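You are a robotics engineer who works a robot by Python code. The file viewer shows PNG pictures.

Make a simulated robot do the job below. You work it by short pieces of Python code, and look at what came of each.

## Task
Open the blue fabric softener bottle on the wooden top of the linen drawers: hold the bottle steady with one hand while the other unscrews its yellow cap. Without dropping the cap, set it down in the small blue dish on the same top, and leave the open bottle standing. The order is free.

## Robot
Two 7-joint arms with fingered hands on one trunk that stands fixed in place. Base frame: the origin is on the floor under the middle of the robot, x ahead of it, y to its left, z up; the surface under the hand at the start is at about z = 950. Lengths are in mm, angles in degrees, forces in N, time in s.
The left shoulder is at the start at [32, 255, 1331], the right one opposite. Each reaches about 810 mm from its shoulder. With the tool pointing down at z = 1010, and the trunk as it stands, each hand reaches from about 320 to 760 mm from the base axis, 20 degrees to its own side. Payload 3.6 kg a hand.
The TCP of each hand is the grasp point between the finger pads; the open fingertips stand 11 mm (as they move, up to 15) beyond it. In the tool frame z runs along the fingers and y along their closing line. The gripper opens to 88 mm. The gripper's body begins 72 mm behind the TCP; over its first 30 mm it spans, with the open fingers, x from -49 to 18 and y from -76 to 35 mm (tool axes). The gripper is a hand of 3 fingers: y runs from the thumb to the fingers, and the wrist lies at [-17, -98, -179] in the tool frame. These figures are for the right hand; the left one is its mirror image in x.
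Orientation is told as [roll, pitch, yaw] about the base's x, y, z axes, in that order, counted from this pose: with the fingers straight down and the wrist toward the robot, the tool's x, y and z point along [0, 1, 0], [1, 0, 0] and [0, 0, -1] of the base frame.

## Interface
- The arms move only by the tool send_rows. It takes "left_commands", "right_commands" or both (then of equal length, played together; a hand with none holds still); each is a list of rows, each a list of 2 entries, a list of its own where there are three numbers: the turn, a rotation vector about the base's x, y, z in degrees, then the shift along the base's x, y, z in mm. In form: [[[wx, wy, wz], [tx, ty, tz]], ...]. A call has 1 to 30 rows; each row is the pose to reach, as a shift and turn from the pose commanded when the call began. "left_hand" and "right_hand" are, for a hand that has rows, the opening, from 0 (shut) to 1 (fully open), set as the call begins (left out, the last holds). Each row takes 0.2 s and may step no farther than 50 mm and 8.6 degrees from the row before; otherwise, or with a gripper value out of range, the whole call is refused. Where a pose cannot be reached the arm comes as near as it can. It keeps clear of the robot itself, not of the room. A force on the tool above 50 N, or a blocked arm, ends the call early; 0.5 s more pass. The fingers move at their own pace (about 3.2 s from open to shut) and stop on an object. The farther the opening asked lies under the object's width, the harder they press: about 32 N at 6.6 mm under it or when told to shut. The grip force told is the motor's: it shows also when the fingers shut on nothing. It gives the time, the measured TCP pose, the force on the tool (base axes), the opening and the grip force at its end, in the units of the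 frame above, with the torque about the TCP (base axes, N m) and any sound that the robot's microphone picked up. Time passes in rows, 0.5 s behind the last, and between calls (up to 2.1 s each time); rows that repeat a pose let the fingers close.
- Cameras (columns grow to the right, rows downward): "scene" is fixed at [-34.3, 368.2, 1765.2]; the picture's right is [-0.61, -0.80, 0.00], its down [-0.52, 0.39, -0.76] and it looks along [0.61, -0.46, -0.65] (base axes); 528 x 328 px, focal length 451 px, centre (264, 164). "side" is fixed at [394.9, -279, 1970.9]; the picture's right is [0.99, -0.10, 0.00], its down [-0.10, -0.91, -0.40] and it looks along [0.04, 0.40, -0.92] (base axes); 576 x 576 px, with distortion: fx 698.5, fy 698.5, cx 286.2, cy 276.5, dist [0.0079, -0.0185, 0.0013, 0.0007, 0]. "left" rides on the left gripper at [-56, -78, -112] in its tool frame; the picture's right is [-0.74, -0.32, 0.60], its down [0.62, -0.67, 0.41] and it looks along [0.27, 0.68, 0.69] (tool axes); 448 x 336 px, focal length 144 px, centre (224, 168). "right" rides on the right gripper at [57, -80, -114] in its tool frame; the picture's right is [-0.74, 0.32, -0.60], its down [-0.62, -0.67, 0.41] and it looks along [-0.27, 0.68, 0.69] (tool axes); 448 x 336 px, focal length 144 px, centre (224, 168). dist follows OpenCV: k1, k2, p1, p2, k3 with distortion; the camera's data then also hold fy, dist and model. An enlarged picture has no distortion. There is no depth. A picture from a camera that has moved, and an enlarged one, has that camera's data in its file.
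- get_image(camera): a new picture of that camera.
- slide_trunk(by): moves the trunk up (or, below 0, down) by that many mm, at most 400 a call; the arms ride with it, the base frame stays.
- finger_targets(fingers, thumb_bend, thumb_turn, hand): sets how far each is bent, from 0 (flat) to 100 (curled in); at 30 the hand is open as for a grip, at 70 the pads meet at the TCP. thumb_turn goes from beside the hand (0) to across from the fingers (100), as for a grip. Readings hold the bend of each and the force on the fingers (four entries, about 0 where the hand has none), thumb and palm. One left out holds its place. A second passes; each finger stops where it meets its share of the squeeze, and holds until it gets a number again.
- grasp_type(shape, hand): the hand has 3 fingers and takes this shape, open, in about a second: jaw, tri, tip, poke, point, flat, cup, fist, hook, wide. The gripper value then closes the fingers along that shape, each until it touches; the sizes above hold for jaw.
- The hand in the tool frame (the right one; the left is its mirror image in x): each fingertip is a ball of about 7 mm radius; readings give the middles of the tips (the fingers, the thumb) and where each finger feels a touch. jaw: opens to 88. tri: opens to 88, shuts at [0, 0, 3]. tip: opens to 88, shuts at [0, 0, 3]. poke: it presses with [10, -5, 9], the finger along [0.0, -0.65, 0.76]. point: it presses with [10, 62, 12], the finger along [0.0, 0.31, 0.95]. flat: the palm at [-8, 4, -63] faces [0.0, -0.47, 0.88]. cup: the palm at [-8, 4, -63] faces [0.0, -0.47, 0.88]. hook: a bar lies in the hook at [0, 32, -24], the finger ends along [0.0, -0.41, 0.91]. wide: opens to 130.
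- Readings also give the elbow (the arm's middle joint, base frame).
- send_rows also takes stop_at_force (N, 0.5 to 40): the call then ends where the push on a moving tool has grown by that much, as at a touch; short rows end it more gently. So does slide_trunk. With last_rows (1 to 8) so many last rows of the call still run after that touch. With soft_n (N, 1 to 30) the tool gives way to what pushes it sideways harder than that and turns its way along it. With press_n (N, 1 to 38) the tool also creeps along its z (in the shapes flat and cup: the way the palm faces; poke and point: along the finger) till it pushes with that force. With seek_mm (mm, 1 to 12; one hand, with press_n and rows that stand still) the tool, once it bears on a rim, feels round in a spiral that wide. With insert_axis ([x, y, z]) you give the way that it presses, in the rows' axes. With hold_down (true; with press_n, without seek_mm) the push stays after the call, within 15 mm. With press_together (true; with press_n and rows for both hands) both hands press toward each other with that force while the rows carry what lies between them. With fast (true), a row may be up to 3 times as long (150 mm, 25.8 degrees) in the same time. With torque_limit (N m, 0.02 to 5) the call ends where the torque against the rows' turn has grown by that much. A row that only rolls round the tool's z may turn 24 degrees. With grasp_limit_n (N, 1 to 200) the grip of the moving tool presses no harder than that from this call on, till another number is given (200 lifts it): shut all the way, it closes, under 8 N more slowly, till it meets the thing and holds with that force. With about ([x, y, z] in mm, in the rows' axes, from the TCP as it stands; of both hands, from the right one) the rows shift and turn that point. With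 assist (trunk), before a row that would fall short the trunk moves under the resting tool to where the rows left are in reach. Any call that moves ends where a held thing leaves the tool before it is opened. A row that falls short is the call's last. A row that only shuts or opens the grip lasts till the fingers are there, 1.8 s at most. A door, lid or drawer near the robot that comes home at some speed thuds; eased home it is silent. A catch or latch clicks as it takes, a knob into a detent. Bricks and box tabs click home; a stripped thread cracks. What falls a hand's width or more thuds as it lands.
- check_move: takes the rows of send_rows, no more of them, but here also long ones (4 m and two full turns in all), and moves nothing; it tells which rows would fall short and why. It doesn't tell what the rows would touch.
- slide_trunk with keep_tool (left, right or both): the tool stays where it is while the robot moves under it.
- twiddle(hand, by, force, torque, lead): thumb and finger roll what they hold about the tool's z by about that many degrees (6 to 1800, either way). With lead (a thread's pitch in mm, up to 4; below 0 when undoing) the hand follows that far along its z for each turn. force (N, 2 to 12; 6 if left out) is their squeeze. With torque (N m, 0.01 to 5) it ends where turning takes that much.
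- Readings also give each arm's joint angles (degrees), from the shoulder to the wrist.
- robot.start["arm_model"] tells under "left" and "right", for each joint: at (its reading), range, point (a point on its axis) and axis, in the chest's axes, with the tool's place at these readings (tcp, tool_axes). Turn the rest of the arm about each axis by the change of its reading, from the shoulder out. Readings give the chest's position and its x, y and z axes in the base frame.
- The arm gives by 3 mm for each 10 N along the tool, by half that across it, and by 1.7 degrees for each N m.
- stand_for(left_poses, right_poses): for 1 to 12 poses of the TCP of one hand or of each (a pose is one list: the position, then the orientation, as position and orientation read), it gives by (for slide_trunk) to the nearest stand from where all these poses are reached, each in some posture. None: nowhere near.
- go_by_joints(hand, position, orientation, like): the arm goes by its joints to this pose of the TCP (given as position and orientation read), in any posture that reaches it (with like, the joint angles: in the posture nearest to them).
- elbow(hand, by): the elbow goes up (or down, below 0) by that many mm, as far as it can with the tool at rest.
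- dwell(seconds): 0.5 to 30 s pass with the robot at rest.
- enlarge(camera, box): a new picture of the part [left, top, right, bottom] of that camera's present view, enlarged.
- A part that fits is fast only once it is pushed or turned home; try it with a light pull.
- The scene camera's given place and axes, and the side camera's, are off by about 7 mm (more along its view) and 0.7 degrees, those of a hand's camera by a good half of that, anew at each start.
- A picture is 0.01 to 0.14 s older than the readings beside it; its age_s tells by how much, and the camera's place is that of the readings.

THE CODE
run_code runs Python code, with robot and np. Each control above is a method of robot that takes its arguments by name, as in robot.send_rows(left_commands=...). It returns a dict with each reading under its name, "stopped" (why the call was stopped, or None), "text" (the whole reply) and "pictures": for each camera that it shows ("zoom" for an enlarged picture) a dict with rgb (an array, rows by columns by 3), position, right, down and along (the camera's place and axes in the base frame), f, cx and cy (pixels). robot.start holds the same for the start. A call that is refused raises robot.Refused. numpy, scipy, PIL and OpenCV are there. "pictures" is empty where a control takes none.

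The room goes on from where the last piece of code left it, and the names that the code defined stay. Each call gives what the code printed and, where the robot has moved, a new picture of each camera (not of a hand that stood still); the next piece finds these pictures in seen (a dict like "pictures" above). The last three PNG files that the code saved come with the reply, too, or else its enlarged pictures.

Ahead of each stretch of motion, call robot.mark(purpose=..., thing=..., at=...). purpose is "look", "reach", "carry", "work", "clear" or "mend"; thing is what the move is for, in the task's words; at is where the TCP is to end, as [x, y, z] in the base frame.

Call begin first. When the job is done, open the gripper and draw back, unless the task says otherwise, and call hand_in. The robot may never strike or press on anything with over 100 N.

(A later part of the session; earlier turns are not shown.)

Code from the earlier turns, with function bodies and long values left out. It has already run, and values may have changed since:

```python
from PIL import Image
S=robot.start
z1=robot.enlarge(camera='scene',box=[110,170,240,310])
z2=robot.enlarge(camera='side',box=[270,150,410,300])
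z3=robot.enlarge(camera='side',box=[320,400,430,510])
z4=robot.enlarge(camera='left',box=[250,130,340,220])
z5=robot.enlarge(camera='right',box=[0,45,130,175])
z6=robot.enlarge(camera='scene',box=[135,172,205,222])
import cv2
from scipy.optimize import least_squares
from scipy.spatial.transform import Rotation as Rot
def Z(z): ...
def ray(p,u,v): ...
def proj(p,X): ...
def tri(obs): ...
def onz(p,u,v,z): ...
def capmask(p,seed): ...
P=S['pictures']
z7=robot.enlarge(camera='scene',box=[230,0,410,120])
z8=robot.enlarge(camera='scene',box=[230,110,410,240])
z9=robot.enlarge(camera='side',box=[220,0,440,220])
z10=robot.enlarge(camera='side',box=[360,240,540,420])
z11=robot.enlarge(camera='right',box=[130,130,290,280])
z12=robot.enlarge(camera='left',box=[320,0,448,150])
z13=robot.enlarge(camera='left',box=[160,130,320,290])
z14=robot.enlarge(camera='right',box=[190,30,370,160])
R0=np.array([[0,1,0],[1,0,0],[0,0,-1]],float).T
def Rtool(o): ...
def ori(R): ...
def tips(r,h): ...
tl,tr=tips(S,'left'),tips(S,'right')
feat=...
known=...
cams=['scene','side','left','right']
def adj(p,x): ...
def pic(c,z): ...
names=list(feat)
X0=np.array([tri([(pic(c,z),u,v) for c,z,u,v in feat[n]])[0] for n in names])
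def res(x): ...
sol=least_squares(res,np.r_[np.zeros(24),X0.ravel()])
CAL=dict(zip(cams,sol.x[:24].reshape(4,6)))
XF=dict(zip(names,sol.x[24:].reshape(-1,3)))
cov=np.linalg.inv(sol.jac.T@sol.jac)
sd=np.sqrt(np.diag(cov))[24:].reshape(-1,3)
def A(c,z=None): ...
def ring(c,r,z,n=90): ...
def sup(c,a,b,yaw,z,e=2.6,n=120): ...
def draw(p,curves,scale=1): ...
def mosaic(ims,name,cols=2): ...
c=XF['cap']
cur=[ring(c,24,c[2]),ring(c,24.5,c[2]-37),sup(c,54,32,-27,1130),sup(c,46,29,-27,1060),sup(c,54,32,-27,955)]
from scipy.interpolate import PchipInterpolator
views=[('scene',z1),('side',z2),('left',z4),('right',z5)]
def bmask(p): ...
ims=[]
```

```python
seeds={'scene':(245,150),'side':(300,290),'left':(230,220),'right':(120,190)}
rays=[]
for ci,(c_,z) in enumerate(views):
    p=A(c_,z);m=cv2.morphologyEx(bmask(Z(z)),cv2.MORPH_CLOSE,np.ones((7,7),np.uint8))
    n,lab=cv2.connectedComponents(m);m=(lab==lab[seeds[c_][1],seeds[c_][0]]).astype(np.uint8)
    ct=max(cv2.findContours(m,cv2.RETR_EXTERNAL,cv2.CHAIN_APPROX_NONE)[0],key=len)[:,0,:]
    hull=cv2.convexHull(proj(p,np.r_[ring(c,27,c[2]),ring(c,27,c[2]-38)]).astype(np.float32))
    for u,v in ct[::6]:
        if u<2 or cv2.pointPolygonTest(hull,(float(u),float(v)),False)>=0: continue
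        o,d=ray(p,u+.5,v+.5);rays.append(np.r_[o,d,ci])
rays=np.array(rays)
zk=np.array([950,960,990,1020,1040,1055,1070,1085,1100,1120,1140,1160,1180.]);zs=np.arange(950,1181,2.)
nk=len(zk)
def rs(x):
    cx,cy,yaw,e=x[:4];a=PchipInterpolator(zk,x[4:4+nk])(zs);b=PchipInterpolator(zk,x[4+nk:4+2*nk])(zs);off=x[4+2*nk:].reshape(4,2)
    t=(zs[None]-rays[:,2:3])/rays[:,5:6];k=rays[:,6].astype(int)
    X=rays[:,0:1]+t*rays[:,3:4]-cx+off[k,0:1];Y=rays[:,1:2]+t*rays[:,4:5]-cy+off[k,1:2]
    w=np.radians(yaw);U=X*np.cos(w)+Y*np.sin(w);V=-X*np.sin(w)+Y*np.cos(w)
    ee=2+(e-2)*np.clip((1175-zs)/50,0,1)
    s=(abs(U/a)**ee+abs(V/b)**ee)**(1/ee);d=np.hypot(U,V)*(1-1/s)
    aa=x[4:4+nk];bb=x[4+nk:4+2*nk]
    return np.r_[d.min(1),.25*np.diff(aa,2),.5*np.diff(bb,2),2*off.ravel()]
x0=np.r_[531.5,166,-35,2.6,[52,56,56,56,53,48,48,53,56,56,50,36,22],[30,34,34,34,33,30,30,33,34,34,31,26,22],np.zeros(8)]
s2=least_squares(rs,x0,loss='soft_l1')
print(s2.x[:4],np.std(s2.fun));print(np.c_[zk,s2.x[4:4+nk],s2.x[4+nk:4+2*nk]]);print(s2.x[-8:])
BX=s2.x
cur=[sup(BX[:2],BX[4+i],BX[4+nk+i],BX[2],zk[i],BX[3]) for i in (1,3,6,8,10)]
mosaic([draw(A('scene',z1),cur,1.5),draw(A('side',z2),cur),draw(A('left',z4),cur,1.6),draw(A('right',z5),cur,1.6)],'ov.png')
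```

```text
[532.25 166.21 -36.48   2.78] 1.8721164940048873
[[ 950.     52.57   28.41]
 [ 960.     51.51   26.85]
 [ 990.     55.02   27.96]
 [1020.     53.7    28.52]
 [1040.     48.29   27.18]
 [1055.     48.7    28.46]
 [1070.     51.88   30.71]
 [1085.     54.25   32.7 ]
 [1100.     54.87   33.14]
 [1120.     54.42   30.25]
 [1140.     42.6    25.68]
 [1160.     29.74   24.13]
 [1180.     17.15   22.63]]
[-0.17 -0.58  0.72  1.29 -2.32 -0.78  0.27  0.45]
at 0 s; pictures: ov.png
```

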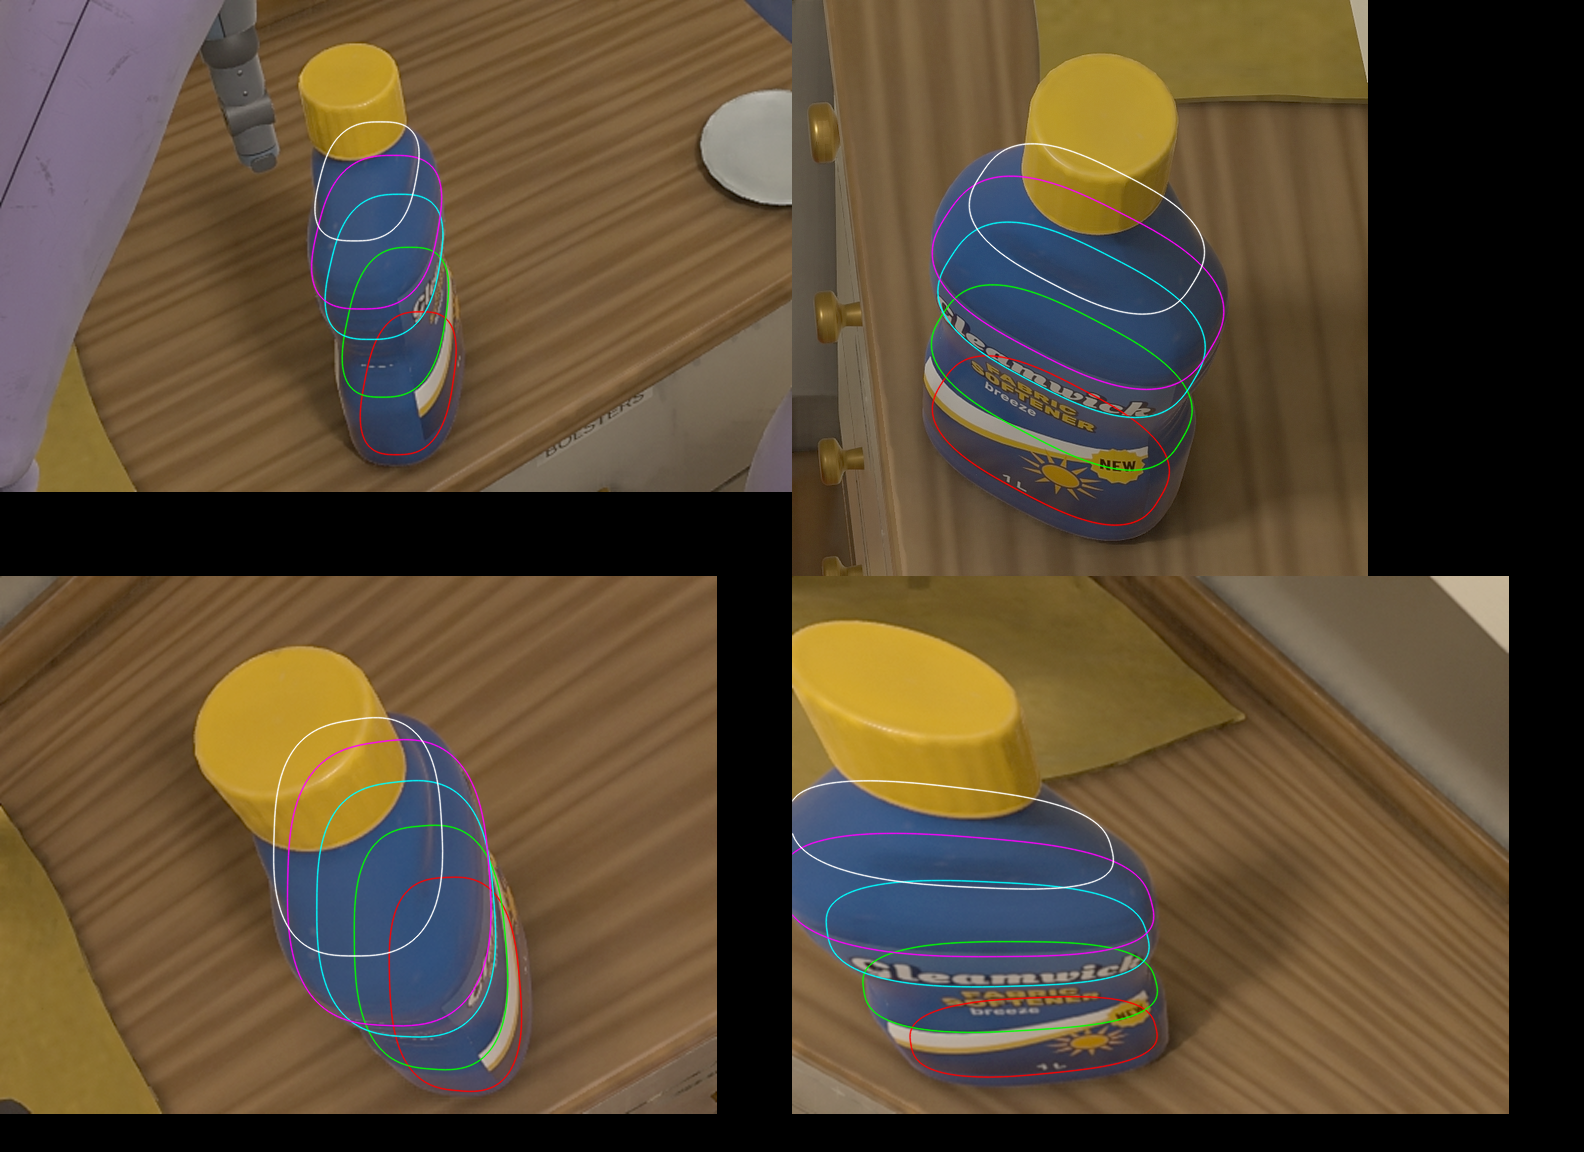

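```python
AM=S['arm_model']
def fk(h,q,r=S):
    m=AM[h];R=np.eye(3);t=np.zeros(3);pts=[]
    for i in range(7):
        p=np.array(m['point'][i]);a=np.array(m['axis'][i]);pts.append(R@p+t)
        Ri=Rot.from_rotvec(a/np.linalg.norm(a)*np.radians(q[i]-m['at'][i])).as_matrix()
        t=t+R@(p-Ri@p);R=R@Ri
    C=np.array(r['chest axes']).T;cp=np.array(r['chest position'])
    return cp+C@(R@np.array(m['tcp'])+t),C@R@np.array(m['tool_axes']).T,np.array(pts)@C.T+cp
def ik(h,p,R,q0,r=S):
    lim=np.array(AM[h]['range']);q0=np.clip(q0,lim[:,0]+.01,lim[:,1]-.01)
    def f(q):
        pp,RR,_=fk(h,q,r);return np.r_[pp-p,3*np.degrees(Rot.from_matrix(RR@R.T).as_rotvec()),.03*(q-q0)]
    s=least_squares(f,q0,bounds=(lim[:,0],lim[:,1]));return s.x,np.linalg.norm(s.fun[:6])
def Rside(yaw,pitch):
    w=np.radians(yaw);t=np.radians(pitch)
    z=np.array([np.cos(w)*np.cos(t),np.sin(w)*np.cos(t),-np.sin(t)]);y=np.array([-np.sin(w),np.cos(w),0]);return np.c_[np.cross(y,z),y,z]
def rows_from(p0,R0_,poses):
    return [[np.degrees(Rot.from_matrix(R@R0_.T).as_rotvec()).round(3).tolist(),(np.array(p)-p0).round(2).tolist()] for p,R in poses]
def ease(n):
    t=np.arange(1,n+1)/n;return .35*t+.65*(1-np.cos(np.pi*t))/2
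def bez(pts,s):
    pts=[np.array(p,float) for p in pts]
    while len(pts)>1: pts=[a*(1-s)+b*s for a,b in zip(pts[:-1],pts[1:])]
    return pts[0]
def path(pts,Ra,Rb,n):
    w=Rot.from_matrix(Rb@Ra.T).as_rotvec()
    return [(bez(pts,s),Rot.from_rotvec(w*s).as_matrix()@Ra) for s in ease(n)]
B=np.array([532,166.,0])
pL=np.array(S['left_position']);RL=Rtool(S['left_orientation']);pR=np.array(S['right_position']);RR=Rtool(S['right_orientation'])
for pitch in (0,10,20):
    Rg=Rside(-36.5,pitch);g=B+[0,0,1060]-8*Rg[:,2];pre=g-85*Rg[:,2]
    ps=path([pL,pre-30*Rg[:,2]+[0,0,60],pre],RL,Rg,20)+path([pre,g],Rg,Rg,5)
    q=np.array(S['left_joint angles'])
    for p,R in ps: q,e=ik('left',p,R,q)
    print(pitch,ori(Rg),q,e,fk('left',q)[2][[3,5]])
    print(robot.check_move(left_commands=rows_from(pL,RL,ps))['text'])
for yaw in (-40,-30,-20,-10,0,20,40,60,70,80):
    R=Rtool([0,0,yaw]);g=B+[0,0,1203]
    q,e=ik('right',g,R,np.array(S['right_joint angles']))
    print(yaw,q,round(e,1),fk('right',q)[2][[3,5]].ravel())
    print('   ',robot.check_move(right_commands=rows_from(pR,RR,[(g+[-20,-30,60],Rtool([0,0,0])),(g,R)]))['text'])
```

```text
0 [-90.    0.   53.5] [ -3.05  -9.84  -1.9  104.49  -9.26  -9.73  89.16] 0.0012472671026529587 [[  34.73  200.47 1022.66]
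 [ 323.46  198.61 1043.18]]
every row is in reach
left fingertips at the last pose, as now bent (base frame): [[557.0, 210.0, 1072.0], [557.0, 210.0, 1052.0], [495.0, 129.0, 1062.0]]
10 [-80.    0.   53.5] [ -1.45  -1.83  -8.99 110.15 -22.79 -26.72 103.56] 0.0015267127190411332 [[  42.76  240.23 1018.45]
 [ 323.4   198.66 1075.92]]
every row is in reach
left fingertips at the last pose, as now bent (base frame): [[559.0, 209.0, 1073.0], [556.0, 211.0, 1053.0], [495.0, 129.0, 1063.0]]
20 [-70.   -0.   53.5] [  4.85  12.13 -20.86 114.14 -24.9  -46.86 114.31] 0.001372980021877389 [[  75.25  310.19 1025.96]
 [ 327.91  195.32 1108.17]]
every row is in reach
left fingertips at the last pose, as now bent (base frame): [[560.0, 208.0, 1073.0], [555.0, 212.0, 1054.0], [495.0, 129.0, 1064.0]]
-40 [  98.82  -23.    -89.99   49.03 -119.33   94.78  -72.15] 40.1 [ 305.49 -105.78 1364.97  421.27  159.18 1379.27]
    right hand would fall short: row 2 (row 2: the arm would meet the other arm; short by 49.0 mm and 28.0 degrees; no clear posture reaches the last pose from here; it does with the tool turned by [23.0, -19.0, 0.0] degrees about the base axes; with assist the robot looks for a place from which the rows are in reach)
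right fingertips at the last pose, as now bent (base frame): [[576.0, 141.0, 1200.0], [563.0, 125.0, 1200.0], [491.0, 198.0, 1202.0]]
-30 [  98.72  -23.    -89.98   48.99 -120.6    91.7   -80.61] 28.9 [ 305.54 -105.78 1364.51  421.53  159.1  1378.66]
    right hand would fall short: row 2 (row 2: joint 2 at its end (1 is at the shoulder); short by 35.0 mm and 16.0 degrees; no clear posture reaches the last pose from here; it does with the tool turned by [26.0, -15.0, 0.0] degrees about the base axes; with assist the robot looks for a place from which the rows are in reach)
right fingertips at the last pose, as now bent (base frame): [[579.0, 149.0, 1200.0], [569.0, 131.0, 1200.0], [486.0, 191.0, 1202.0]]
-20 [  98.73  -23.    -89.98   48.49 -120.92   88.23  -89.36] 18.0 [ 305.54 -105.78 1364.54  423.8   158.08 1379.  ]
    right hand would fall short: row 2 (row 2: joint 2 at its end (1 is at the shoulder); short by 26.0 mm and 7.0 degrees; no clear posture reaches the last pose from here; it does with the tool turned by [14.0, -5.0, 0.0] degrees about the base axes; with assist the robot looks for a place from which the rows are in reach)
right fingertips at the last pose, as now bent (base frame): [[581.0, 158.0, 1200.0], [575.0, 139.0, 1200.0], [482.0, 183.0, 1202.0]]
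-10 [  98.81  -23.    -89.93   47.47 -120.18   84.41  -98.64] 7.5 [ 305.49 -105.78 1364.97  428.36  155.91 1380.33]
    right hand would fall short: row 2 (row 2: joint 2 at its end (1 is at the shoulder); short by 11.0 mm and 2.0 degrees; no clear posture reaches the last pose from here; it does with the tool turned by [15.0, -3.0, 0.0] degrees about the base axes; with assist the robot looks for a place from which the rows are in reach)
right fingertips at the last pose, as now bent (base frame): [[582.0, 167.0, 1200.0], [579.0, 147.0, 1200.0], [480.0, 174.0, 1202.0]]
0 [  96.73  -22.01  -85.91   47.82 -122.97   82.01 -108.91] 0.1 [ 308.89 -110.63 1357.27  434.14  149.21 1381.98]
    every row is in reach
right fingertips at the last pose, as now bent (base frame): [[581.0, 176.0, 1200.0], [581.0, 156.0, 1200.0], [479.0, 166.0, 1202.0]]
20 [  94.82  -15.33  -83.38   55.42 -120.1    73.26 -126.4 ] 0.1 [ 324.39 -144.1  1350.07  445.77  116.79 1381.98]
    every row is in reach
right fingertips at the last pose, as now bent (base frame): [[575.0, 192.0, 1200.0], [581.0, 174.0, 1200.0], [482.0, 148.0, 1202.0]]
40 [  92.33  -12.09  -79.24   55.55 -113.18   66.24 -150.41] 0.1 [ 330.75 -161.18 1339.45  467.76   90.29 1381.98]
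    every row is in reach
right fingertips at the last pose, as now bent (base frame): [[563.0, 206.0, 1200.0], [576.0, 191.0, 1200.0], [491.0, 133.0, 1202.0]]
60 [  97.93   -9.39  -90.12   54.65  -90.35   54.6  -172.  ] 9.9 [ 333.07 -174.86 1363.58  484.59   71.33 1379.41]
    right hand would fall short: row 2 (row 2: joint 7 at its end (1 is at the shoulder); short by 4.0 mm and 4.0 degrees; another posture of the arm reaches the last pose; with assist the robot looks for a place from which the rows are in reach)
right fingertips at the last pose, as now bent (base frame): [[547.0, 215.0, 1200.0], [564.0, 205.0, 1200.0], [505.0, 121.0, 1202.0]]
70 [  99.49   -6.2   -93.53   61.87  -90.11   49.53 -172.  ] 32.3 [ 336.26 -191.94 1370.54  471.77   63.88 1373.92]
    right hand would fall short: row 2 (row 2: joint 7 at its end (1 is at the shoulder); short by 13.0 mm and 13.0 degrees; another posture of the arm reaches the last pose; with assist the robot looks for a place from which the rows are in reach)
right fingertips at the last pose, as now bent (base frame): [[538.0, 217.0, 1200.0], [557.0, 210.0, 1200.0], [513.0, 118.0, 1202.0]]
80 [ 101.92   -3.99  -97.87   67.88  -90.07   43.76 -172.  ] 55.1 [ 336.87 -204.01 1381.64  458.72   58.24 1367.78]
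    right hand would fall short: row 2 (row 2: joint 7 at its end (1 is at the shoulder); short by 19.0 mm and 23.0 degrees; another posture of the arm reaches the last pose; with assist the robot looks for a place from which the rows are in reach)
right fingertips at the last pose, as now bent (base frame): [[529.0, 218.0, 1200.0], [549.0, 214.0, 1200.0], [521.0, 115.0, 1202.0]]
at 0 s; pictures: scene, side
```

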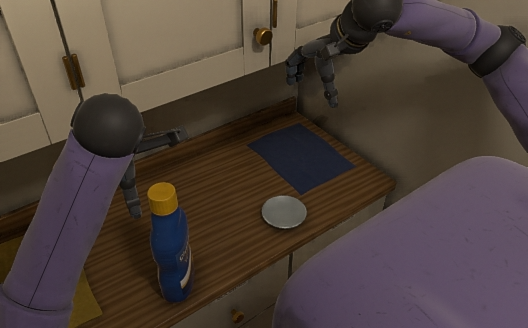

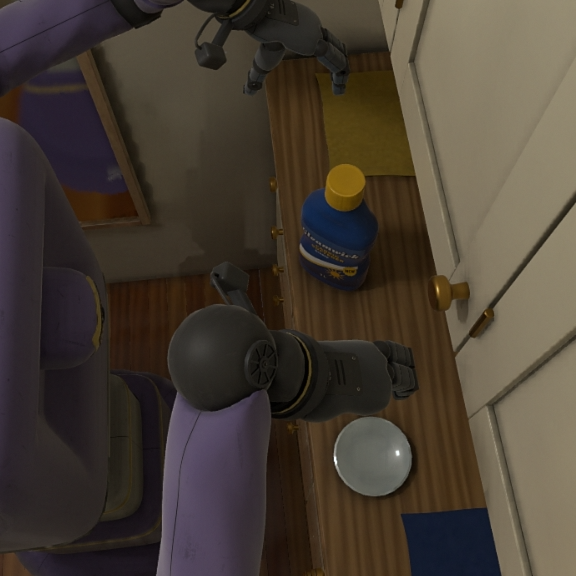

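```python
def Rcap(yaw,t,s=0): return Rot.from_euler('z',yaw,degrees=True).as_matrix()@Rot.from_euler('y',s,degrees=True).as_matrix()@Rot.from_euler('x',t,degrees=True).as_matrix()@R0
g=B+[0,0,1202]
for t,s in ((0,0),(15,0),(30,0),(45,0),(60,0),(0,-12),(30,-12),(-15,0)):
    out=[];mid=20-t*.8
    qm,e=ik('right',g,Rcap(mid,t,s),np.array([94.82,-15.33,-83.38,55.42,-120.1,73.26,-126.4]))
    for d in (-1,1):
        q=qm.copy();y=mid
        while True:
            q2,e=ik('right',g,Rcap(y+2*d,t,s),q)
            if e>.5 or abs(y-mid)>100:break
            q=q2;y+=2*d
        print(t,s,'yaw',y,q.round(0),fk('right',q)[2][[3,5]].ravel().round(0))
```

```text
0 0 yaw -2.0 [  96.  -23.  -86.   47. -124.   83. -108.] [ 307. -106. 1356.  434.  153. 1381.]
0 0 yaw 54.0 [  91.  -12.  -76.   51. -105.   64. -171.] [ 331. -162. 1334.  488.   77. 1381.]
15 0 yaw -30.0 [  93.  -23.  -83.   51. -132.   91.  -74.] [ 307. -106. 1343.  416.  161. 1371.]
15 0 yaw 50.0 [  87.  -12.  -69.   46.  -99.   64. -171.] [ 332. -165. 1318.  517.   51. 1371.]
30 0 yaw -48.0 [  87.  -23.  -79.   57. -147.   98.  -50.] [ 307. -106. 1313.  389.  169. 1349.]
30 0 yaw 46.0 [  83.  -10.  -62.   44.  -94.   63. -170.] [ 332. -173. 1297.  539.   23. 1349.]
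45 0 yaw -58.0 [  81.  -23.  -80.   63. -161.  101.  -33.] [ 304. -106. 1286.  363.  176. 1317.]
45 0 yaw 44.0 [  78.  -11.  -53.   40.  -89.   64. -172.] [ 329. -175. 1274.  557.   -2. 1317.]
60 0 yaw -62.0 [  83.  -22.  -91.   67. -164.  100.  -13.] [ 307. -112. 1288.  342.  176. 1277.]
60 0 yaw 46.0 [  95.  -18. -147.   20. -143.  -63.  -23.] [ 324. -142. 1323.  581.  -18. 1277.]
0 -12 yaw -8.0 [  95.  -23.  -88.   55. -137.   88.  -94.] [ 308. -107. 1346.  398.  168. 1357.]
0 -12 yaw 60.0 [  89.   -3.  -79.   65. -104.   50. -171.] [ 341. -209. 1319.  480.   43. 1357.]
30 -12 yaw -42.0 [  82.  -23.  -79.   62. -163.  100.  -58.] [ 305. -107. 1289.  369.  173. 1325.]
30 -12 yaw 46.0 [  79.   -2.  -68.   59.  -92.   49. -169.] [ 338. -217. 1275.  519.    3. 1325.]
-15 0 yaw 24.0 [  98.  -23.  -88.   48. -122.   77. -135.] [ 307. -107. 1361.  430.  154. 1379.]
-15 0 yaw 62.0 [ 100.  -11.  -92.   58. -101.   56. -172.] [ 329. -165. 1371.  459.   94. 1379.]
at 0 s; pictures: none, as the robot has not moved
```

```python
knob=tri([(A('scene',z7),112,100),(A('side',z10),255,170),(A('right',z14),204,117)]);print(knob)
KN=knob[0]
HS=np.array([[10,51,3,9],[-10,51,3,9],[0,-52,1,9],[10,52,-25,11],[-10,52,-25,11],[10,40,-50,12],[-10,40,-50,12],[-30,35,-45,17],[0,-50,-25,12],[0,-45,-55,17],[0,15,-80,22],[-27,15,-80,22],[-5,-30,-100,30],[-20,-30,-100,30],[-17,-65,-135,48],[-17,-98,-179,48],[57,-80,-114,22]],float)
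def clear(h,p,R):
    s=HS.copy()
    if h=='left':s[:,0]*=-1
    X=p+s[:,:3]@R.T;r=s[:,3]
    cup=(np.hypot(np.maximum(580-X[:,0],0),np.maximum(1353-X[:,2],0))-r).min()
    kn=(np.linalg.norm(X-KN,axis=1)-r-17).min()
    top=(np.hypot(np.maximum(455-X[:,0],0),np.maximum(X[:,2]-950,0))-r).min()
    bp=np.vstack([sup(B,a,b,-36.5,z,2.7,40) for z,a,b in ((960,56,33),(990,56,33),(1020,56,33),(1040,52,32),(1060,50,31),(1080,54,33),(1100,56,33),(1120,55,32),(1140,45,28),(1160,32,24))]+[ring(B,24,z,30) for z in(1181,1193,1205,1217)]+[ring(B,12,1217,10)])
    bo=(np.linalg.norm(X[:,None]-bp[None],axis=2).min(1)-r).min()
    return np.array([cup,kn,top,bo])
RgL=Rside(-36.5,12);gL=B+[0,0,1058]-8*RgL[:,2];preL=gL-80*RgL[:,2]
RgR=Rcap(-42,30);gR=B+[0,0,1199]-6*RgR[:,2];preR=gR-55*RgR[:,2]
psL=path([pL,preL-35*RgL[:,2]+[0,10,50],preL],RL,RgL,20)
psR=path([pR,[455,-90,1300],[480,110,1300],preR],RR,RgR,20)
for (a,b),(c_,d) in zip(psL,psR):print(a.round(0),clear('left',a,b).round(0),c_.round(0),clear('right',c_,d).round(0))
rl,rr=rows_from(pL,RL,psL),rows_from(pR,RR,psR)
print(robot.check_move(left_commands=rl,right_commands=rr)['text'])
print(max(np.degrees(Rot.from_matrix(b[1]@a[1].T).magnitude()) for a,b in zip(psL,psL[1:])))
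for y in (-42,0,30,34,38):R=Rcap(y,30);print(y,clear('right',B+[0,0,1202]-6*R[:,2],R))
```

```text
(array([ 556.2,  -78.5, 1431. ]), [0.6, 0.3, 0.3])
[ 471.  246. 1299.] [ 53. 277. 338.  84.] [ 473. -124. 1344.] [ 44.  39. 382. 277.]
[ 469.  246. 1289.] [ 59. 282. 328.  78.] [ 472. -120. 1340.] [ 45.  40. 378. 272.]
[ 466.  246. 1277.] [ 67. 287. 317.  70.] [ 470. -114. 1335.] [ 47.  42. 374. 266.]
[ 464.  246. 1263.] [ 76. 294. 302.  63.] [ 469. -105. 1330.] [ 48.  43. 369. 257.]
[ 461.  245. 1247.] [ 87. 302. 286.  56.] [ 468.  -92. 1325.] [ 49.  45. 364. 246.]
[ 458.  245. 1231.] [100. 312. 269.  53.] [ 468.  -77. 1320.] [ 50.  46. 358. 232.]
[ 456.  244. 1213.] [115. 322. 251.  52.] [ 468.  -59. 1315.] [ 51.  49. 353. 216.]
[ 454.  243. 1196.] [132. 333. 233.  55.] [ 469.  -38. 1310.] [ 51.  54. 348. 197.]
[ 452.  241. 1179.] [149. 345. 216.  57.] [ 471.  -14. 1305.] [ 52.  64. 343. 177.]
[ 451.  240. 1163.] [166. 356. 200.  52.] [ 474.   10. 1300.] [ 51.  75. 338. 156.]
[ 451.  237. 1147.] [183. 367. 185.  47.] [ 477.   34. 1295.] [ 51.  88. 332. 135.]
[ 451.  235. 1133.] [199. 377. 172.  44.] [ 481.   56. 1290.] [ 52. 102. 327. 116.]
[ 452.  233. 1121.] [214. 387. 159.  40.] [ 486.   77. 1285.] [ 52. 117. 321.  98.]
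[ 453.  230. 1110.] [227. 395. 144.  38.] [ 491.   95. 1279.] [ 54. 132. 316.  83.]
[ 455.  227. 1101.] [238. 401. 130.  39.] [ 495.  110. 1274.] [ 54. 145. 310.  71.]
[ 457.  225. 1093.] [248. 407. 119.  37.] [ 500.  122. 1269.] [ 54. 156. 304.  61.]
[ 458.  222. 1087.] [256. 411. 109.  37.] [ 503.  131. 1263.] [ 56. 165. 298.  53.]
[ 460.  220. 1082.] [262. 414. 100.  36.] [ 507.  137. 1259.] [ 57. 172. 293.  47.]
[ 462.  218. 1079.] [267. 417.  94.  37.] [ 510.  141. 1255.] [ 59. 177. 289.  42.]
[ 463.  217. 1076.] [271. 418.  90.  36.] [ 512.  143. 1252.] [ 61. 180. 285.  39.]
every row is in reach
left fingertips at the last pose, as now bent (base frame): [[496.0, 255.0, 1087.0], [493.0, 258.0, 1068.0], [432.0, 176.0, 1078.0]]
right fingertips at the last pose, as now bent (base frame): [[554.0, 116.0, 1254.0], [543.0, 103.0, 1244.0], [472.0, 177.0, 1251.0]]
6.29953746966444
-42 [ 78.81 217.53 240.6   18.95]
0 [ 61.33 134.38 240.6   18.74]
30 [ 24.13  74.94 240.6   18.81]
34 [ 17.87  69.92 240.6   18.86]
38 [ 11.21  66.   240.6   18.73]
at 0 s; pictures: scene, side
```

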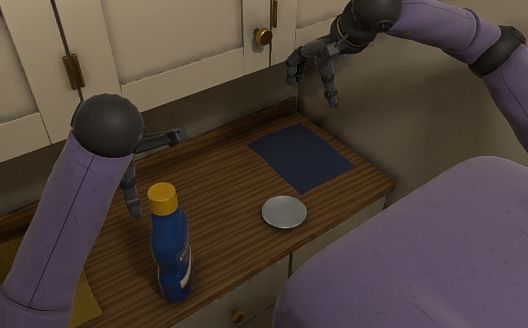

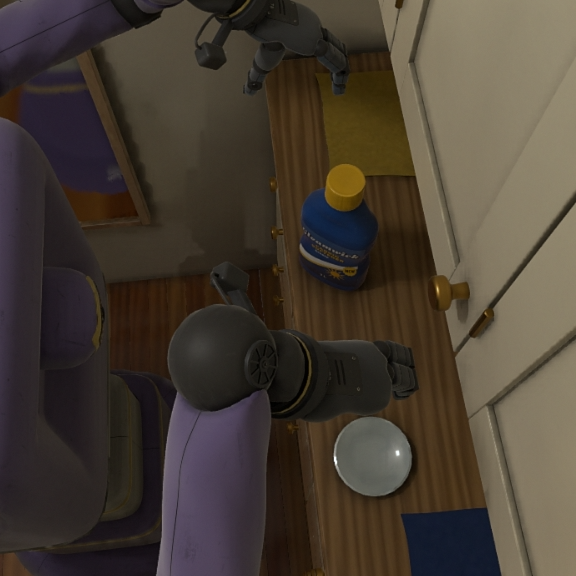

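```python
robot.mark(purpose='reach',thing='blue fabric softener bottle and its yellow cap',at=gL.round(0).tolist())
r=robot.send_rows(left_commands=rl,right_commands=rr,left_hand=1.0,right_hand=0.8)
print(r['text'])
CMD={'left':(preL,RgL),'right':(preR,RgR)}
print(preL,ori(RgL),preR,ori(RgR))
```

```text
time_s: 2.3
left_position: [454.8, 243.4, 1202.3]
left_orientation: [-25.8, -8.4, 17.4]
left_wrist_force: [-0.4, -0.8, 0.4]
left_moment: [-0.01, -0.03, 0.03]
left_width: 87.7
left_grip_force: 0.0
left_shape: jaw
left_bend: [30.0, 30.0, 97.0]
left_finger forces: [0.0, 0.1, 0.1, 0.0, 0.0, 0.0]
left_fingertips: [[-9.6, 50.4, 2.8], [9.9, 51.0, 2.2], [0.4, -51.3, 1.2]]
left_joint angles: [41.6, 57.7, -28.7, 135.8, 43.5, -83.2, 79.2]
left_elbow: [166.4, 512.9, 1210.8]
right_position: [466.0, -46.1, 1309.1]
right_orientation: [10.2, -2.4, -14.2]
right_wrist_force: [0.3, -1.1, 0.1]
right_moment: [0.0, -0.02, 0.01]
right_width: 70.0
right_grip_force: 0.0
right_shape: jaw
right_bend: [38.0, 39.0, 98.0]
right_finger forces: [0.1, 0.0, 0.0, 0.0, 0.0, 0.1]
right_fingertips: [[9.8, 43.0, 3.5], [-9.5, 42.9, 3.3], [-0.1, -43.5, 2.3]]
right_joint angles: [105.5, 22.2, -77.1, 108.8, -113.2, 100.6, -81.3]
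right_elbow: [322.8, -345.8, 1409.1]
left joints allow a turn about the tool's z of: [240.0, -90.0]
right joints allow a turn about the tool's z of: [290.0, -70.0]
the left forearm leant on something, up to 30 N
trunk travel left (down, up): [-473.0, 284.0]
chest position: [15.9, -0.9, 1331.0]
chest axes: [[0.9994, 0.0003, -0.0342], [-0.0003, 1.0, 0.0002], [0.0342, -0.0002, 0.9994]]
stops so far: 1
stopped in row 9 (left hand): the arm was blocked; the commanded pose is now the measured one
[ 462.81  217.2  1076.3 ] [-78.    0.   53.5] [ 511.59  143.33 1251.83] [ 30.   0. -42.]
at 2 s; pictures: scene, right, left, side
```

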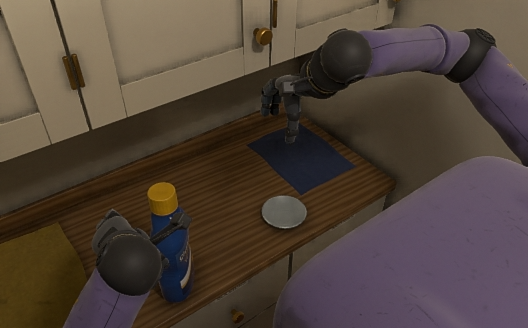

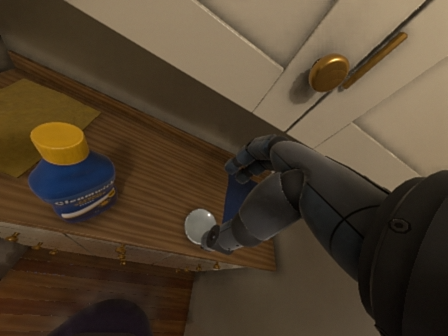

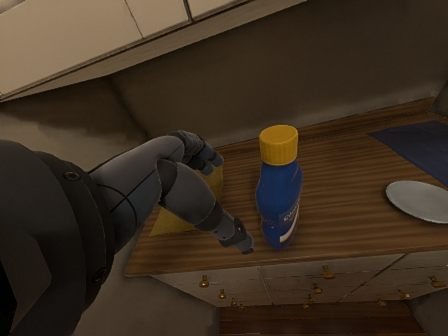

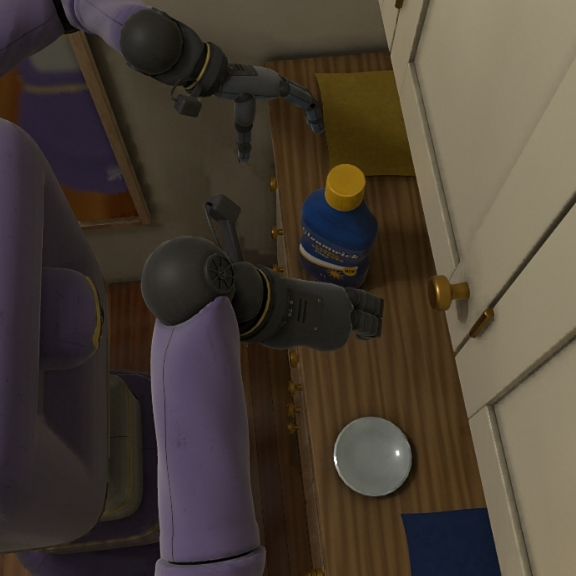

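```python
r1=r
sd0=P['side']['rgb'];sd1=seen['side']['rgb']
mosaic([cv2.resize((255*(a[:300,:300]/255.)**.6).astype(np.uint8),None,fx=2.4,fy=2.4,interpolation=cv2.INTER_CUBIC) for a in (sd0,sd1)],'wall.png')
print('left wall at counter end',onz(A('side'),275,61,950),onz(A('side'),385,52,950))
print('left wall at floor',onz(A('side'),120,283,0),onz(A('side'),270,266,0))
print('right wall',onz(A('scene'),394,180,950),onz(A('scene'),300,113,950))
def ony(p,u,v,y):
    o,d=ray(p,u,v);return (o+d*(y-o[1])/d[1]).round(0)
print('frame',[ony(A('side'),u,v,570) for u,v in((150,223),(75,33),(85,229))])
q=np.array(r1['left_joint angles']);p,R,pts=fk('left',q,r1);print(p,pts)
sh,el,wr=pts[1],pts[3],pts[5];ax=(wr-sh)/np.linalg.norm(wr-sh)
for a in range(0,-100,-10): print(a,sh+Rot.from_rotvec(ax*np.radians(a)).apply(el-sh))
L1=seen['left'];R1=seen['right']
zl1=robot.enlarge(camera='left',box=[215,115,345,260]);zr1=robot.enlarge(camera='right',box=[15,112,135,228])
Image.fromarray(np.hstack([Z(zl1)['rgb'],Z(zr1)['rgb']]).astype(np.uint8)).save('h.png')
```

```text
left wall at counter end [483.  588.4 950. ] [688.1 589.6 950. ]
left wall at floor [  4.1 596.    0. ] [465.3 606.5   0. ]
right wall [ 473.5 -453.   950. ] [ 870.2 -456.1  950. ]
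frame [array([163., 570., 410.]), array([ 152.,  570., 1076.]), array([  1., 570., 408.])]
[ 451.19  242.65 1204.85] [[  31.86  185.3  1331.29]
 [  31.83  253.3  1331.31]
 [  63.83  332.53 1292.95]
 [ 165.76  509.75 1210.67]
 [ 229.59  449.17 1250.64]
 [ 309.09  295.5  1342.39]
 [ 351.74  288.83 1308.15]]
0 [ 165.76  509.75 1210.67]
-10 [ 171.13  484.62 1172.11]
-20 [ 177.24  453.22 1138.58]
-30 [ 183.93  416.51 1111.11]
-40 [ 190.98  375.59 1090.53]
-50 [ 198.18  331.72 1077.47]
-60 [ 205.31  286.23 1072.31]
-70 [ 212.15  240.49 1075.23]
-80 [ 218.5   195.9  1086.13]
-90 [ 224.16  153.81 1104.67]
at 2 s; pictures: wall.png, h.png
```

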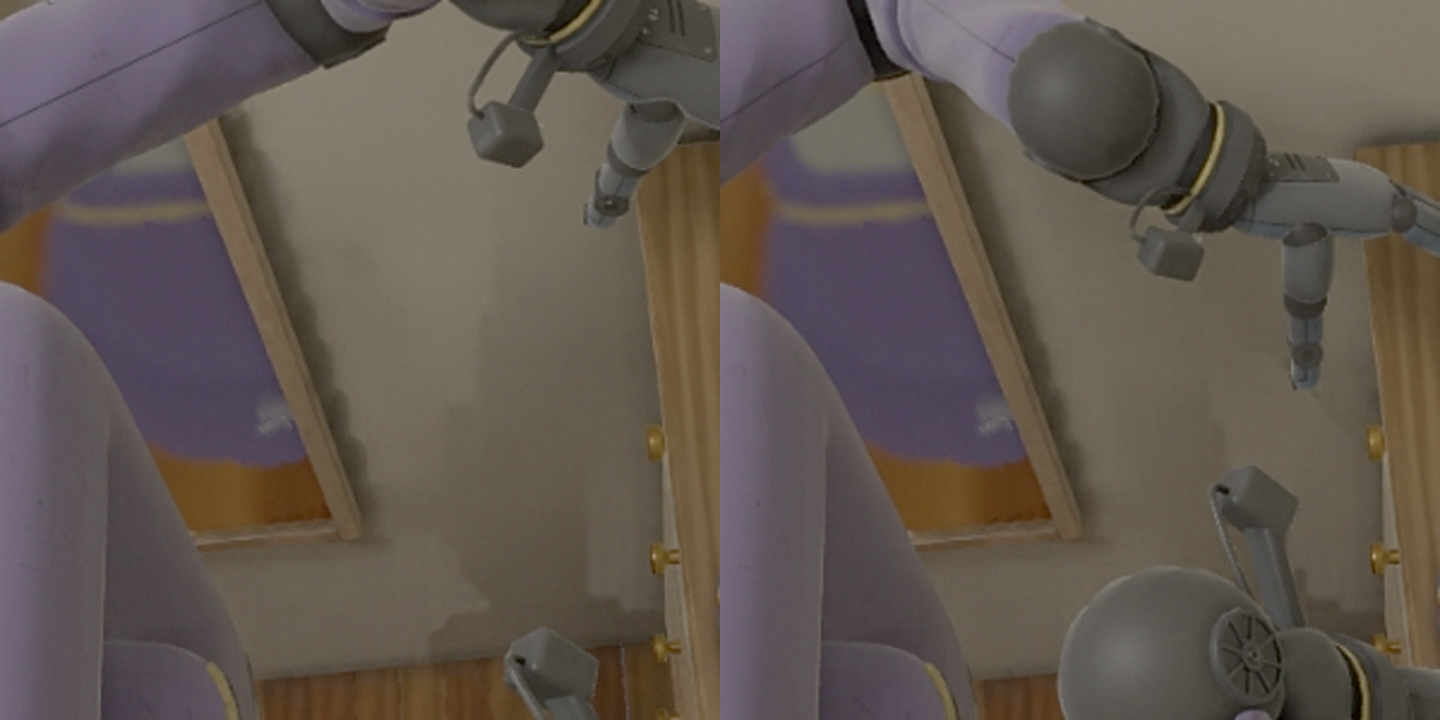

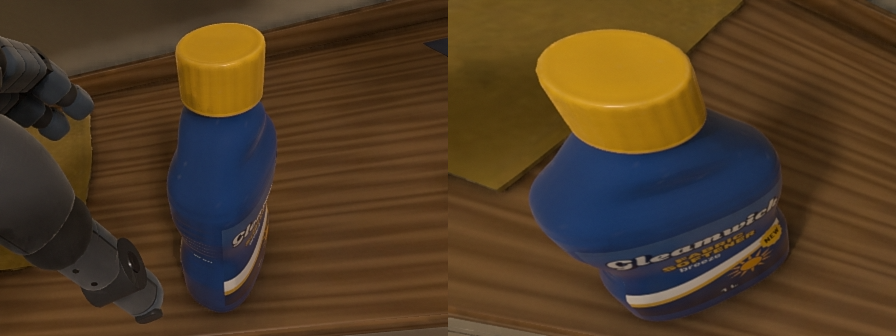

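```python
q=np.array(S['left_joint angles'])
for p,R in psL[:8]: q,e=ik('left',p,R,q)
print('min-norm prediction',q,fk('left',q)[2][3])
q=np.array(S['right_joint angles'])
for p,R in psR[:8]: q,e=ik('right',p,R,q)
print('min-norm prediction',q,fk('right',q)[2][3])
def ik_el(h,p,R,q0,ey,r):
    lim=np.array(AM[h]['range']);q0=np.clip(q0,lim[:,0]+.01,lim[:,1]-.01)
    def f(q):
        pp,RR,pts=fk(h,q,r);return np.r_[pp-p,3*np.degrees(Rot.from_matrix(RR@R.T).as_rotvec()),.1*(pts[3][1]-ey)]
    s=least_squares(f,q0,bounds=(lim[:,0],lim[:,1]));return s.x,np.linalg.norm(s.fun[:6])
qa=np.array(r1['left_joint angles'])
for ey in (330,400):
    qb,e=ik_el('left',preL,RgL,np.array([0,15,-15,125,-20,-40,110.]),ey,r1)
    print(ey,qb,e)
    for s in np.linspace(0,1,9):
        p,R,pts=fk('left',qa+(qb-qa)*s,r1);print('  ',p.round(0),pts[3].round(0),clear('left',p,R).round(0))
p1,Ra,_=fk('left',qa,r1)
for ey in (440,410):
    q,e=ik_el('left',p1,Ra,qa,ey,r1);print(ey,q,e,fk('left',q,r1)[2][3])
    for p,R in path([p1,preL-15*RgL[:,2]+[0,5,20],preL],Ra,RgL,10):
        q,e=ik('left',p,R,q,r1);print('  ',q.round(0),fk('left',q,r1)[2][3].round(0))
```

```text
min-norm prediction [ 33.01  50.29 -19.69 135.91  38.74 -86.24  74.52] [ 162.5   488.5  1168.59]
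min-norm prediction [ 102.13   19.77  -73.98  106.73 -116.62  103.25  -81.74] [ 328.46 -333.74 1393.5 ]
330 [-11.01  15.23 -11.31 125.35 -23.59 -34.73 117.31] 3.0299141003970264e-13
   [ 451.  243. 1205.] [ 166.  510. 1211.] [126. 330. 243.  54.]
   [ 470.  222. 1196.] [ 164.  493. 1178.] [125. 321. 230.  33.]
   [ 484.  207. 1187.] [ 155.  474. 1146.] [130. 319. 219.  22.]
   [ 493.  199. 1176.] [ 140.  453. 1115.] [141. 323. 209.  19.]
   [ 498.  196. 1162.] [ 118.  431. 1088.] [158. 333. 196.  21.]
   [ 498.  198. 1146.] [  92.  407. 1065.] [181. 348. 172.  23.]
   [ 492.  203. 1126.] [  62.  383. 1047.] [207. 368. 146.  18.]
   [ 480.  210. 1102.] [  28.  357. 1035.] [237. 392. 118.  25.]
   [ 463.  217. 1076.] [  -7.  330. 1030.] [271. 418.  90.  36.]
400 [ -6.14  30.03 -22.58 125.35 -34.48 -42.91 140.45] 3.298599487516317e-12
   [ 451.  243. 1205.] [ 166.  510. 1211.] [126. 330. 243.  54.]
   [ 472.  234. 1193.] [ 161.  499. 1185.] [127. 325. 226.  48.]
   [ 487.  229. 1179.] [ 152.  487. 1160.] [135. 325. 212.  47.]
   [ 497.  226. 1165.] [ 139.  474. 1136.] [150. 332. 198.  31.]
   [ 501.  224. 1150.] [ 121.  461. 1114.] [169. 343. 184.  19.]
   [ 499.  223. 1133.] [ 100.  446. 1094.] [192. 358. 162.  10.]
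   [ 492.  223. 1115.] [  76.  432. 1077.] [217. 376. 138.  14.]
   [ 480.  221. 1096.] [  49.  416. 1064.] [243. 396. 113.  23.]
   [ 463.  217. 1076.] [  20.  400. 1055.] [271. 418.  90.  36.]
440 [ 31.19  37.63 -10.1  135.8   36.09 -97.8   61.86] 2.3847928921262223e-13 [ 179.69  440.   1127.5 ]
   [ 27.  37.  -9. 137.  34. -94.  63.] [ 165.  437. 1116.]
   [ 21.  35.  -7. 138.  29. -89.  65.] [ 143.  431. 1098.]
   [ 13.  32.  -6. 138.  24. -82.  68.] [ 113.  419. 1078.]
   [  6.  28.  -4. 138.  18. -73.  70.] [  79.  398. 1058.]
   [ -1.  22.  -3. 136.  12. -63.  73.] [  47.  371. 1041.]
   [ -6.  16.  -3. 134.   7. -54.  76.] [  20.  339. 1030.]
   [ -9.  10.  -2. 131.   3. -45.  78.] [   2.  306. 1024.]
   [-11.   4.  -1. 129.   0. -38.  80.] [ -10.  277. 1022.]
   [-12.   0.  -1. 127.  -2. -33.  82.] [ -16.  255. 1022.]
   [-13.  -2.  -0. 125.  -2. -30.  83.] [ -19.  240. 1022.]
410 [  30.01   30.64   -5.89  135.8    32.61 -102.06   55.55] 2.40800771341673e-13 [ 185.07  410.   1107.21]
   [ 26.  30.  -5. 137.  30. -99.  57.] [ 170.  406. 1095.]
   [ 20.  28.  -3. 138.  27. -93.  58.] [ 146.  398. 1078.]
   [ 13.  25.  -2. 138.  22. -85.  60.] [ 114.  384. 1058.]
   [  5.  20.  -0. 138.  17. -75.  62.] [  78.  362. 1041.]
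   [ -1.  15.   0. 136.  13. -65.  65.] [  45.  334. 1029.]
   [ -6.   9.   1. 134.  10. -55.  67.] [  19.  303. 1022.]
   [ -9.   4.   1. 131.   7. -46.  69.] [   1.  273. 1020.]
   [-11.  -1.   2. 129.   5. -39.  70.] [ -10.  248. 1021.]
   [-12.  -5.   2. 127.   5. -33.  72.] [ -15.  228. 1022.]
   [-13.  -7.   3. 125.   4. -30.  72.] [ -18.  216. 1024.]
at 2 s; pictures: none, as the robot has not moved
```

```python
robot.mark(purpose='mend',thing='left elbow clear of the side wall, on the way to the bottle',at=list(r1['left_position']))
r=robot.elbow(hand='left',by=-95)
print(r['text'])
pL1=np.array(r['left_position']);RL1=Rtool(r['left_orientation']);pR1=np.array(r['right_position']);RR1=Rtool(r['right_orientation'])
psL=path([pL1,preL-15*RgL[:,2]+[0,5,20],preL],RL1,RgL,14)
psR=path([pR1,[478,100,1300],preR],RR1,RgR,14)
for (a,b),(c_,d) in zip(psL,psR):print(a.round(0),clear('left',a,b).round(0),c_.round(0),clear('right',c_,d).round(0))
rl,rr=rows_from(pL1,RL1,psL),rows_from(pR1,RR1,psR)
print(robot.check_move(left_commands=rl,right_commands=rr)['text'])
```

```text
time_s: 3.7
left_position: [454.9, 243.9, 1202.1]
left_orientation: [-25.8, -8.3, 17.3]
left_wrist_force: [-0.3, 0.0, 0.4]
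left_moment: [-0.02, -0.03, -0.02]
left_width: 87.7
left_grip_force: 0.0
left_shape: jaw
left_bend: [30.0, 30.0, 97.0]
left_finger forces: [0.1, 0.1, 0.0, 0.0, 0.0, 0.1]
left_fingertips: [[-9.6, 50.4, 2.8], [9.9, 51.0, 2.2], [0.4, -51.3, 1.2]]
left_joint angles: [30.3, 32.5, -6.9, 135.8, 33.8, -101.0, 57.2]
left_elbow: [186.9, 419.7, 1111.4]
right_position: [467.0, -45.9, 1309.2]
right_orientation: [10.1, -2.3, -14.2]
right_wrist_force: [-0.5, -0.4, 0.5]
right_moment: [0.0, 0.01, 0.0]
right_width: 70.0
right_grip_force: 0.0
right_shape: jaw
right_bend: [38.0, 39.0, 98.0]
right_finger forces: [0.1, 0.1, 0.0, 0.1, 0.0, 0.0]
right_fingertips: [[9.8, 43.0, 3.5], [-9.5, 42.9, 3.3], [-0.1, -43.5, 2.3]]
right_joint angles: [105.5, 22.2, -77.1, 108.8, -113.2, 100.6, -81.2]
right_elbow: [322.8, -345.8, 1409.1]
the left forearm leant on something, up to 5 N
trunk travel left (down, up): [-473.0, 284.0]
chest position: [15.9, -0.7, 1330.3]
chest axes: [[0.9994, 0.0, -0.0345], [0.0, 1.0, -0.0005], [0.0345, 0.0005, 0.9994]]
stops so far: 1
[ 455.  243. 1195.] [131. 333. 233.  54.] [ 468.  -36. 1309.] [ 53.  56. 347. 195.]
[ 454.  242. 1186.] [140. 338. 223.  55.] [ 469.  -23. 1307.] [ 52.  60. 346. 184.]
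[ 454.  240. 1174.] [152. 345. 211.  53.] [ 471.   -6. 1306.] [ 52.  67. 344. 170.]
[ 454.  238. 1160.] [165. 354. 197.  49.] [ 473.   14. 1303.] [ 51.  75. 341. 153.]
[ 454.  236. 1146.] [180. 363. 183.  43.] [ 476.   34. 1300.] [ 50.  86. 337. 136.]
[ 454.  233. 1132.] [196. 373. 170.  40.] [ 480.   55. 1295.] [ 50.  99. 333. 119.]
[ 455.  231. 1119.] [212. 382. 157.  36.] [ 484.   74. 1290.] [ 50. 113. 327. 103.]
[ 456.  228. 1108.] [226. 391. 144.  34.] [ 488.   92. 1284.] [ 52. 127. 321.  88.]
[ 457.  226. 1098.] [239. 399. 129.  35.] [ 493.  107. 1278.] [ 54. 141. 314.  75.]
[ 458.  223. 1091.] [249. 406. 117.  35.] [ 498.  119. 1271.] [ 54. 152. 306.  64.]
[ 460.  221. 1085.] [257. 411. 107.  35.] [ 502.  129. 1265.] [ 55. 162. 300.  55.]
[ 461.  219. 1081.] [263. 414.  99.  36.] [ 506.  136. 1259.] [ 57. 170. 294.  48.]
[ 462.  218. 1078.] [268. 417.  93.  37.] [ 509.  140. 1255.] [ 59. 176. 289.  43.]
[ 463.  217. 1076.] [271. 418.  90.  36.] [ 512.  143. 1252.] [ 61. 180. 285.  39.]
every row is in reach
left fingertips at the last pose, as now bent (base frame): [[496.0, 255.0, 1087.0], [492.0, 257.0, 1068.0], [432.0, 175.0, 1078.0]]
right fingertips at the last pose, as now bent (base frame): [[549.0, 122.0, 1254.0], [537.0, 109.0, 1244.0], [479.0, 172.0, 1251.0]]
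at 4 s; pictures: scene, side
```

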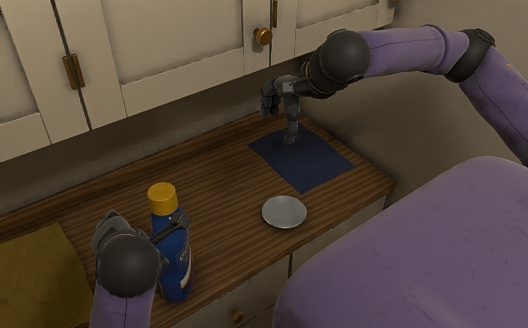

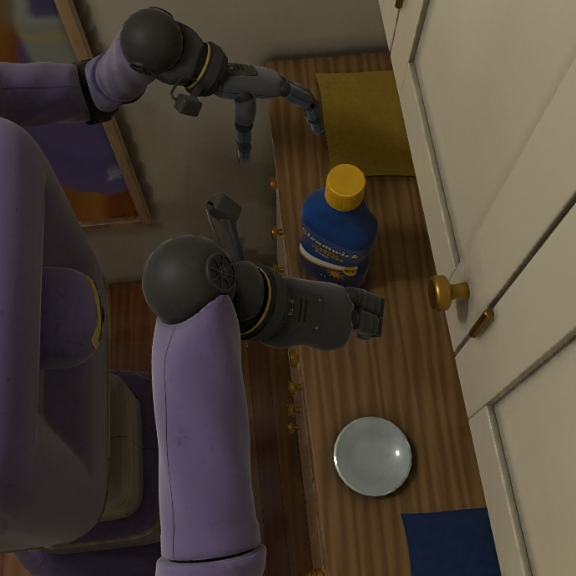

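```python
robot.mark(purpose='reach',thing='blue fabric softener bottle and its yellow cap',at=gL.round(0).tolist())
r=robot.send_rows(left_commands=rl,right_commands=rr)
print(r['text']);r2=r
```

```text
time_s: 7.6
left_position: [460.8, 217.0, 1077.7]
left_orientation: [-78.0, 0.2, 53.6]
left_wrist_force: [0.9, 0.0, 0.4]
left_moment: [0.02, 0.01, -0.04]
left_width: 87.7
left_grip_force: 0.1
left_shape: jaw
left_bend: [30.0, 30.0, 97.0]
left_finger forces: [0.1, 0.0, 0.1, 0.0, 0.0, 0.1]
left_fingertips: [[-9.6, 50.4, 2.8], [9.9, 51.0, 2.2], [0.4, -51.3, 1.2]]
left_joint angles: [-13.1, 4.3, -4.8, 126.6, -12.2, -31.8, 97.1]
left_elbow: [-18.4, 275.2, 1024.1]
right_position: [511.5, 143.3, 1251.6]
right_orientation: [29.9, -0.2, -41.8]
right_wrist_force: [0.3, 0.1, -0.2]
right_moment: [0.01, 0.01, 0.0]
right_width: 70.0
right_grip_force: 0.0
right_shape: jaw
right_bend: [38.0, 39.0, 98.0]
right_finger forces: [0.1, 0.1, 0.0, 0.1, 0.1, 0.0]
right_fingertips: [[9.8, 43.0, 3.5], [-9.5, 42.9, 3.3], [-0.1, -43.5, 2.3]]
right_joint angles: [104.0, -13.0, -90.4, 74.4, -124.0, 94.3, -42.6]
right_elbow: [323.8, -157.6, 1394.0]
left joints allow a turn about the tool's z of: [300.0, -20.0]
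right joints allow a turn about the tool's z of: [30.0, -190.0]
trunk travel left (down, up): [-473.0, 284.0]
chest position: [15.6, 1.4, 1330.2]
chest axes: [[0.9994, 0.0, -0.034], [0.0, 1.0, -0.0008], [0.034, 0.0008, 0.9994]]
stops so far: 1
at 8 s; pictures: scene, right, left, side
```

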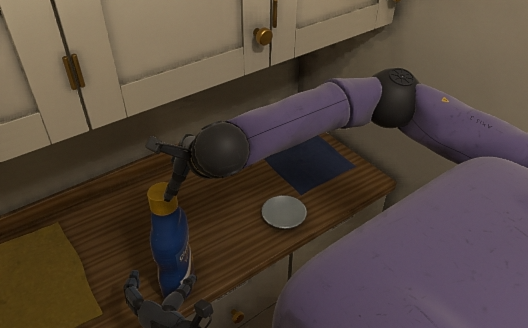

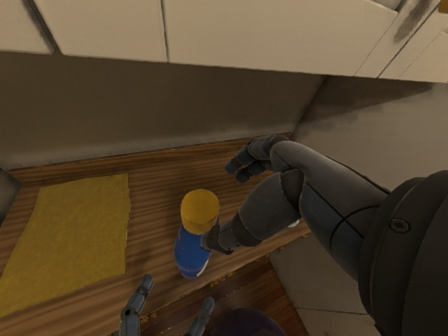

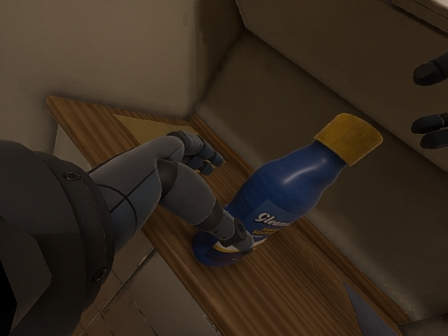

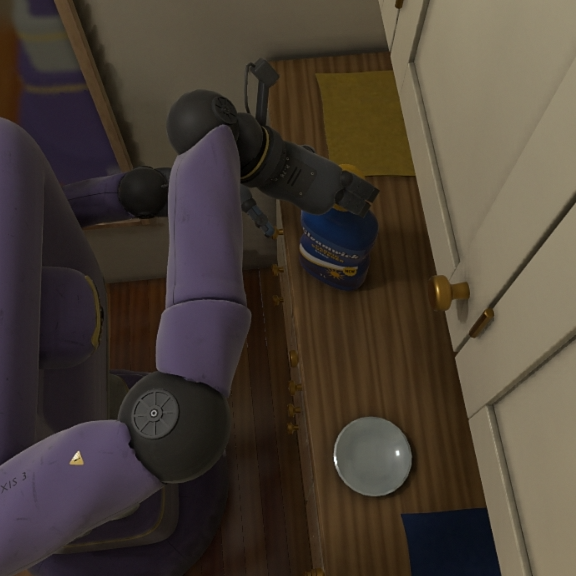

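```python
zl2=robot.enlarge(camera='left',box=[180,100,400,275]);zr2=robot.enlarge(camera='right',box=[110,180,250,330]);zs2=robot.enlarge(camera='scene',box=[105,160,235,328])
zl2b=robot.enlarge(camera='left',box=[300,50,448,180])
def br(a,s=2): return cv2.resize((255*(a/255.)**.65).astype(np.uint8),None,fx=s,fy=s,interpolation=cv2.INTER_CUBIC)
mosaic([br(Z(z)['rgb']) for z in (zl2,zr2,zl2b,zs2)],'h.png')
```

```text
at 8 s; pictures: none, as the robot has not moved
```

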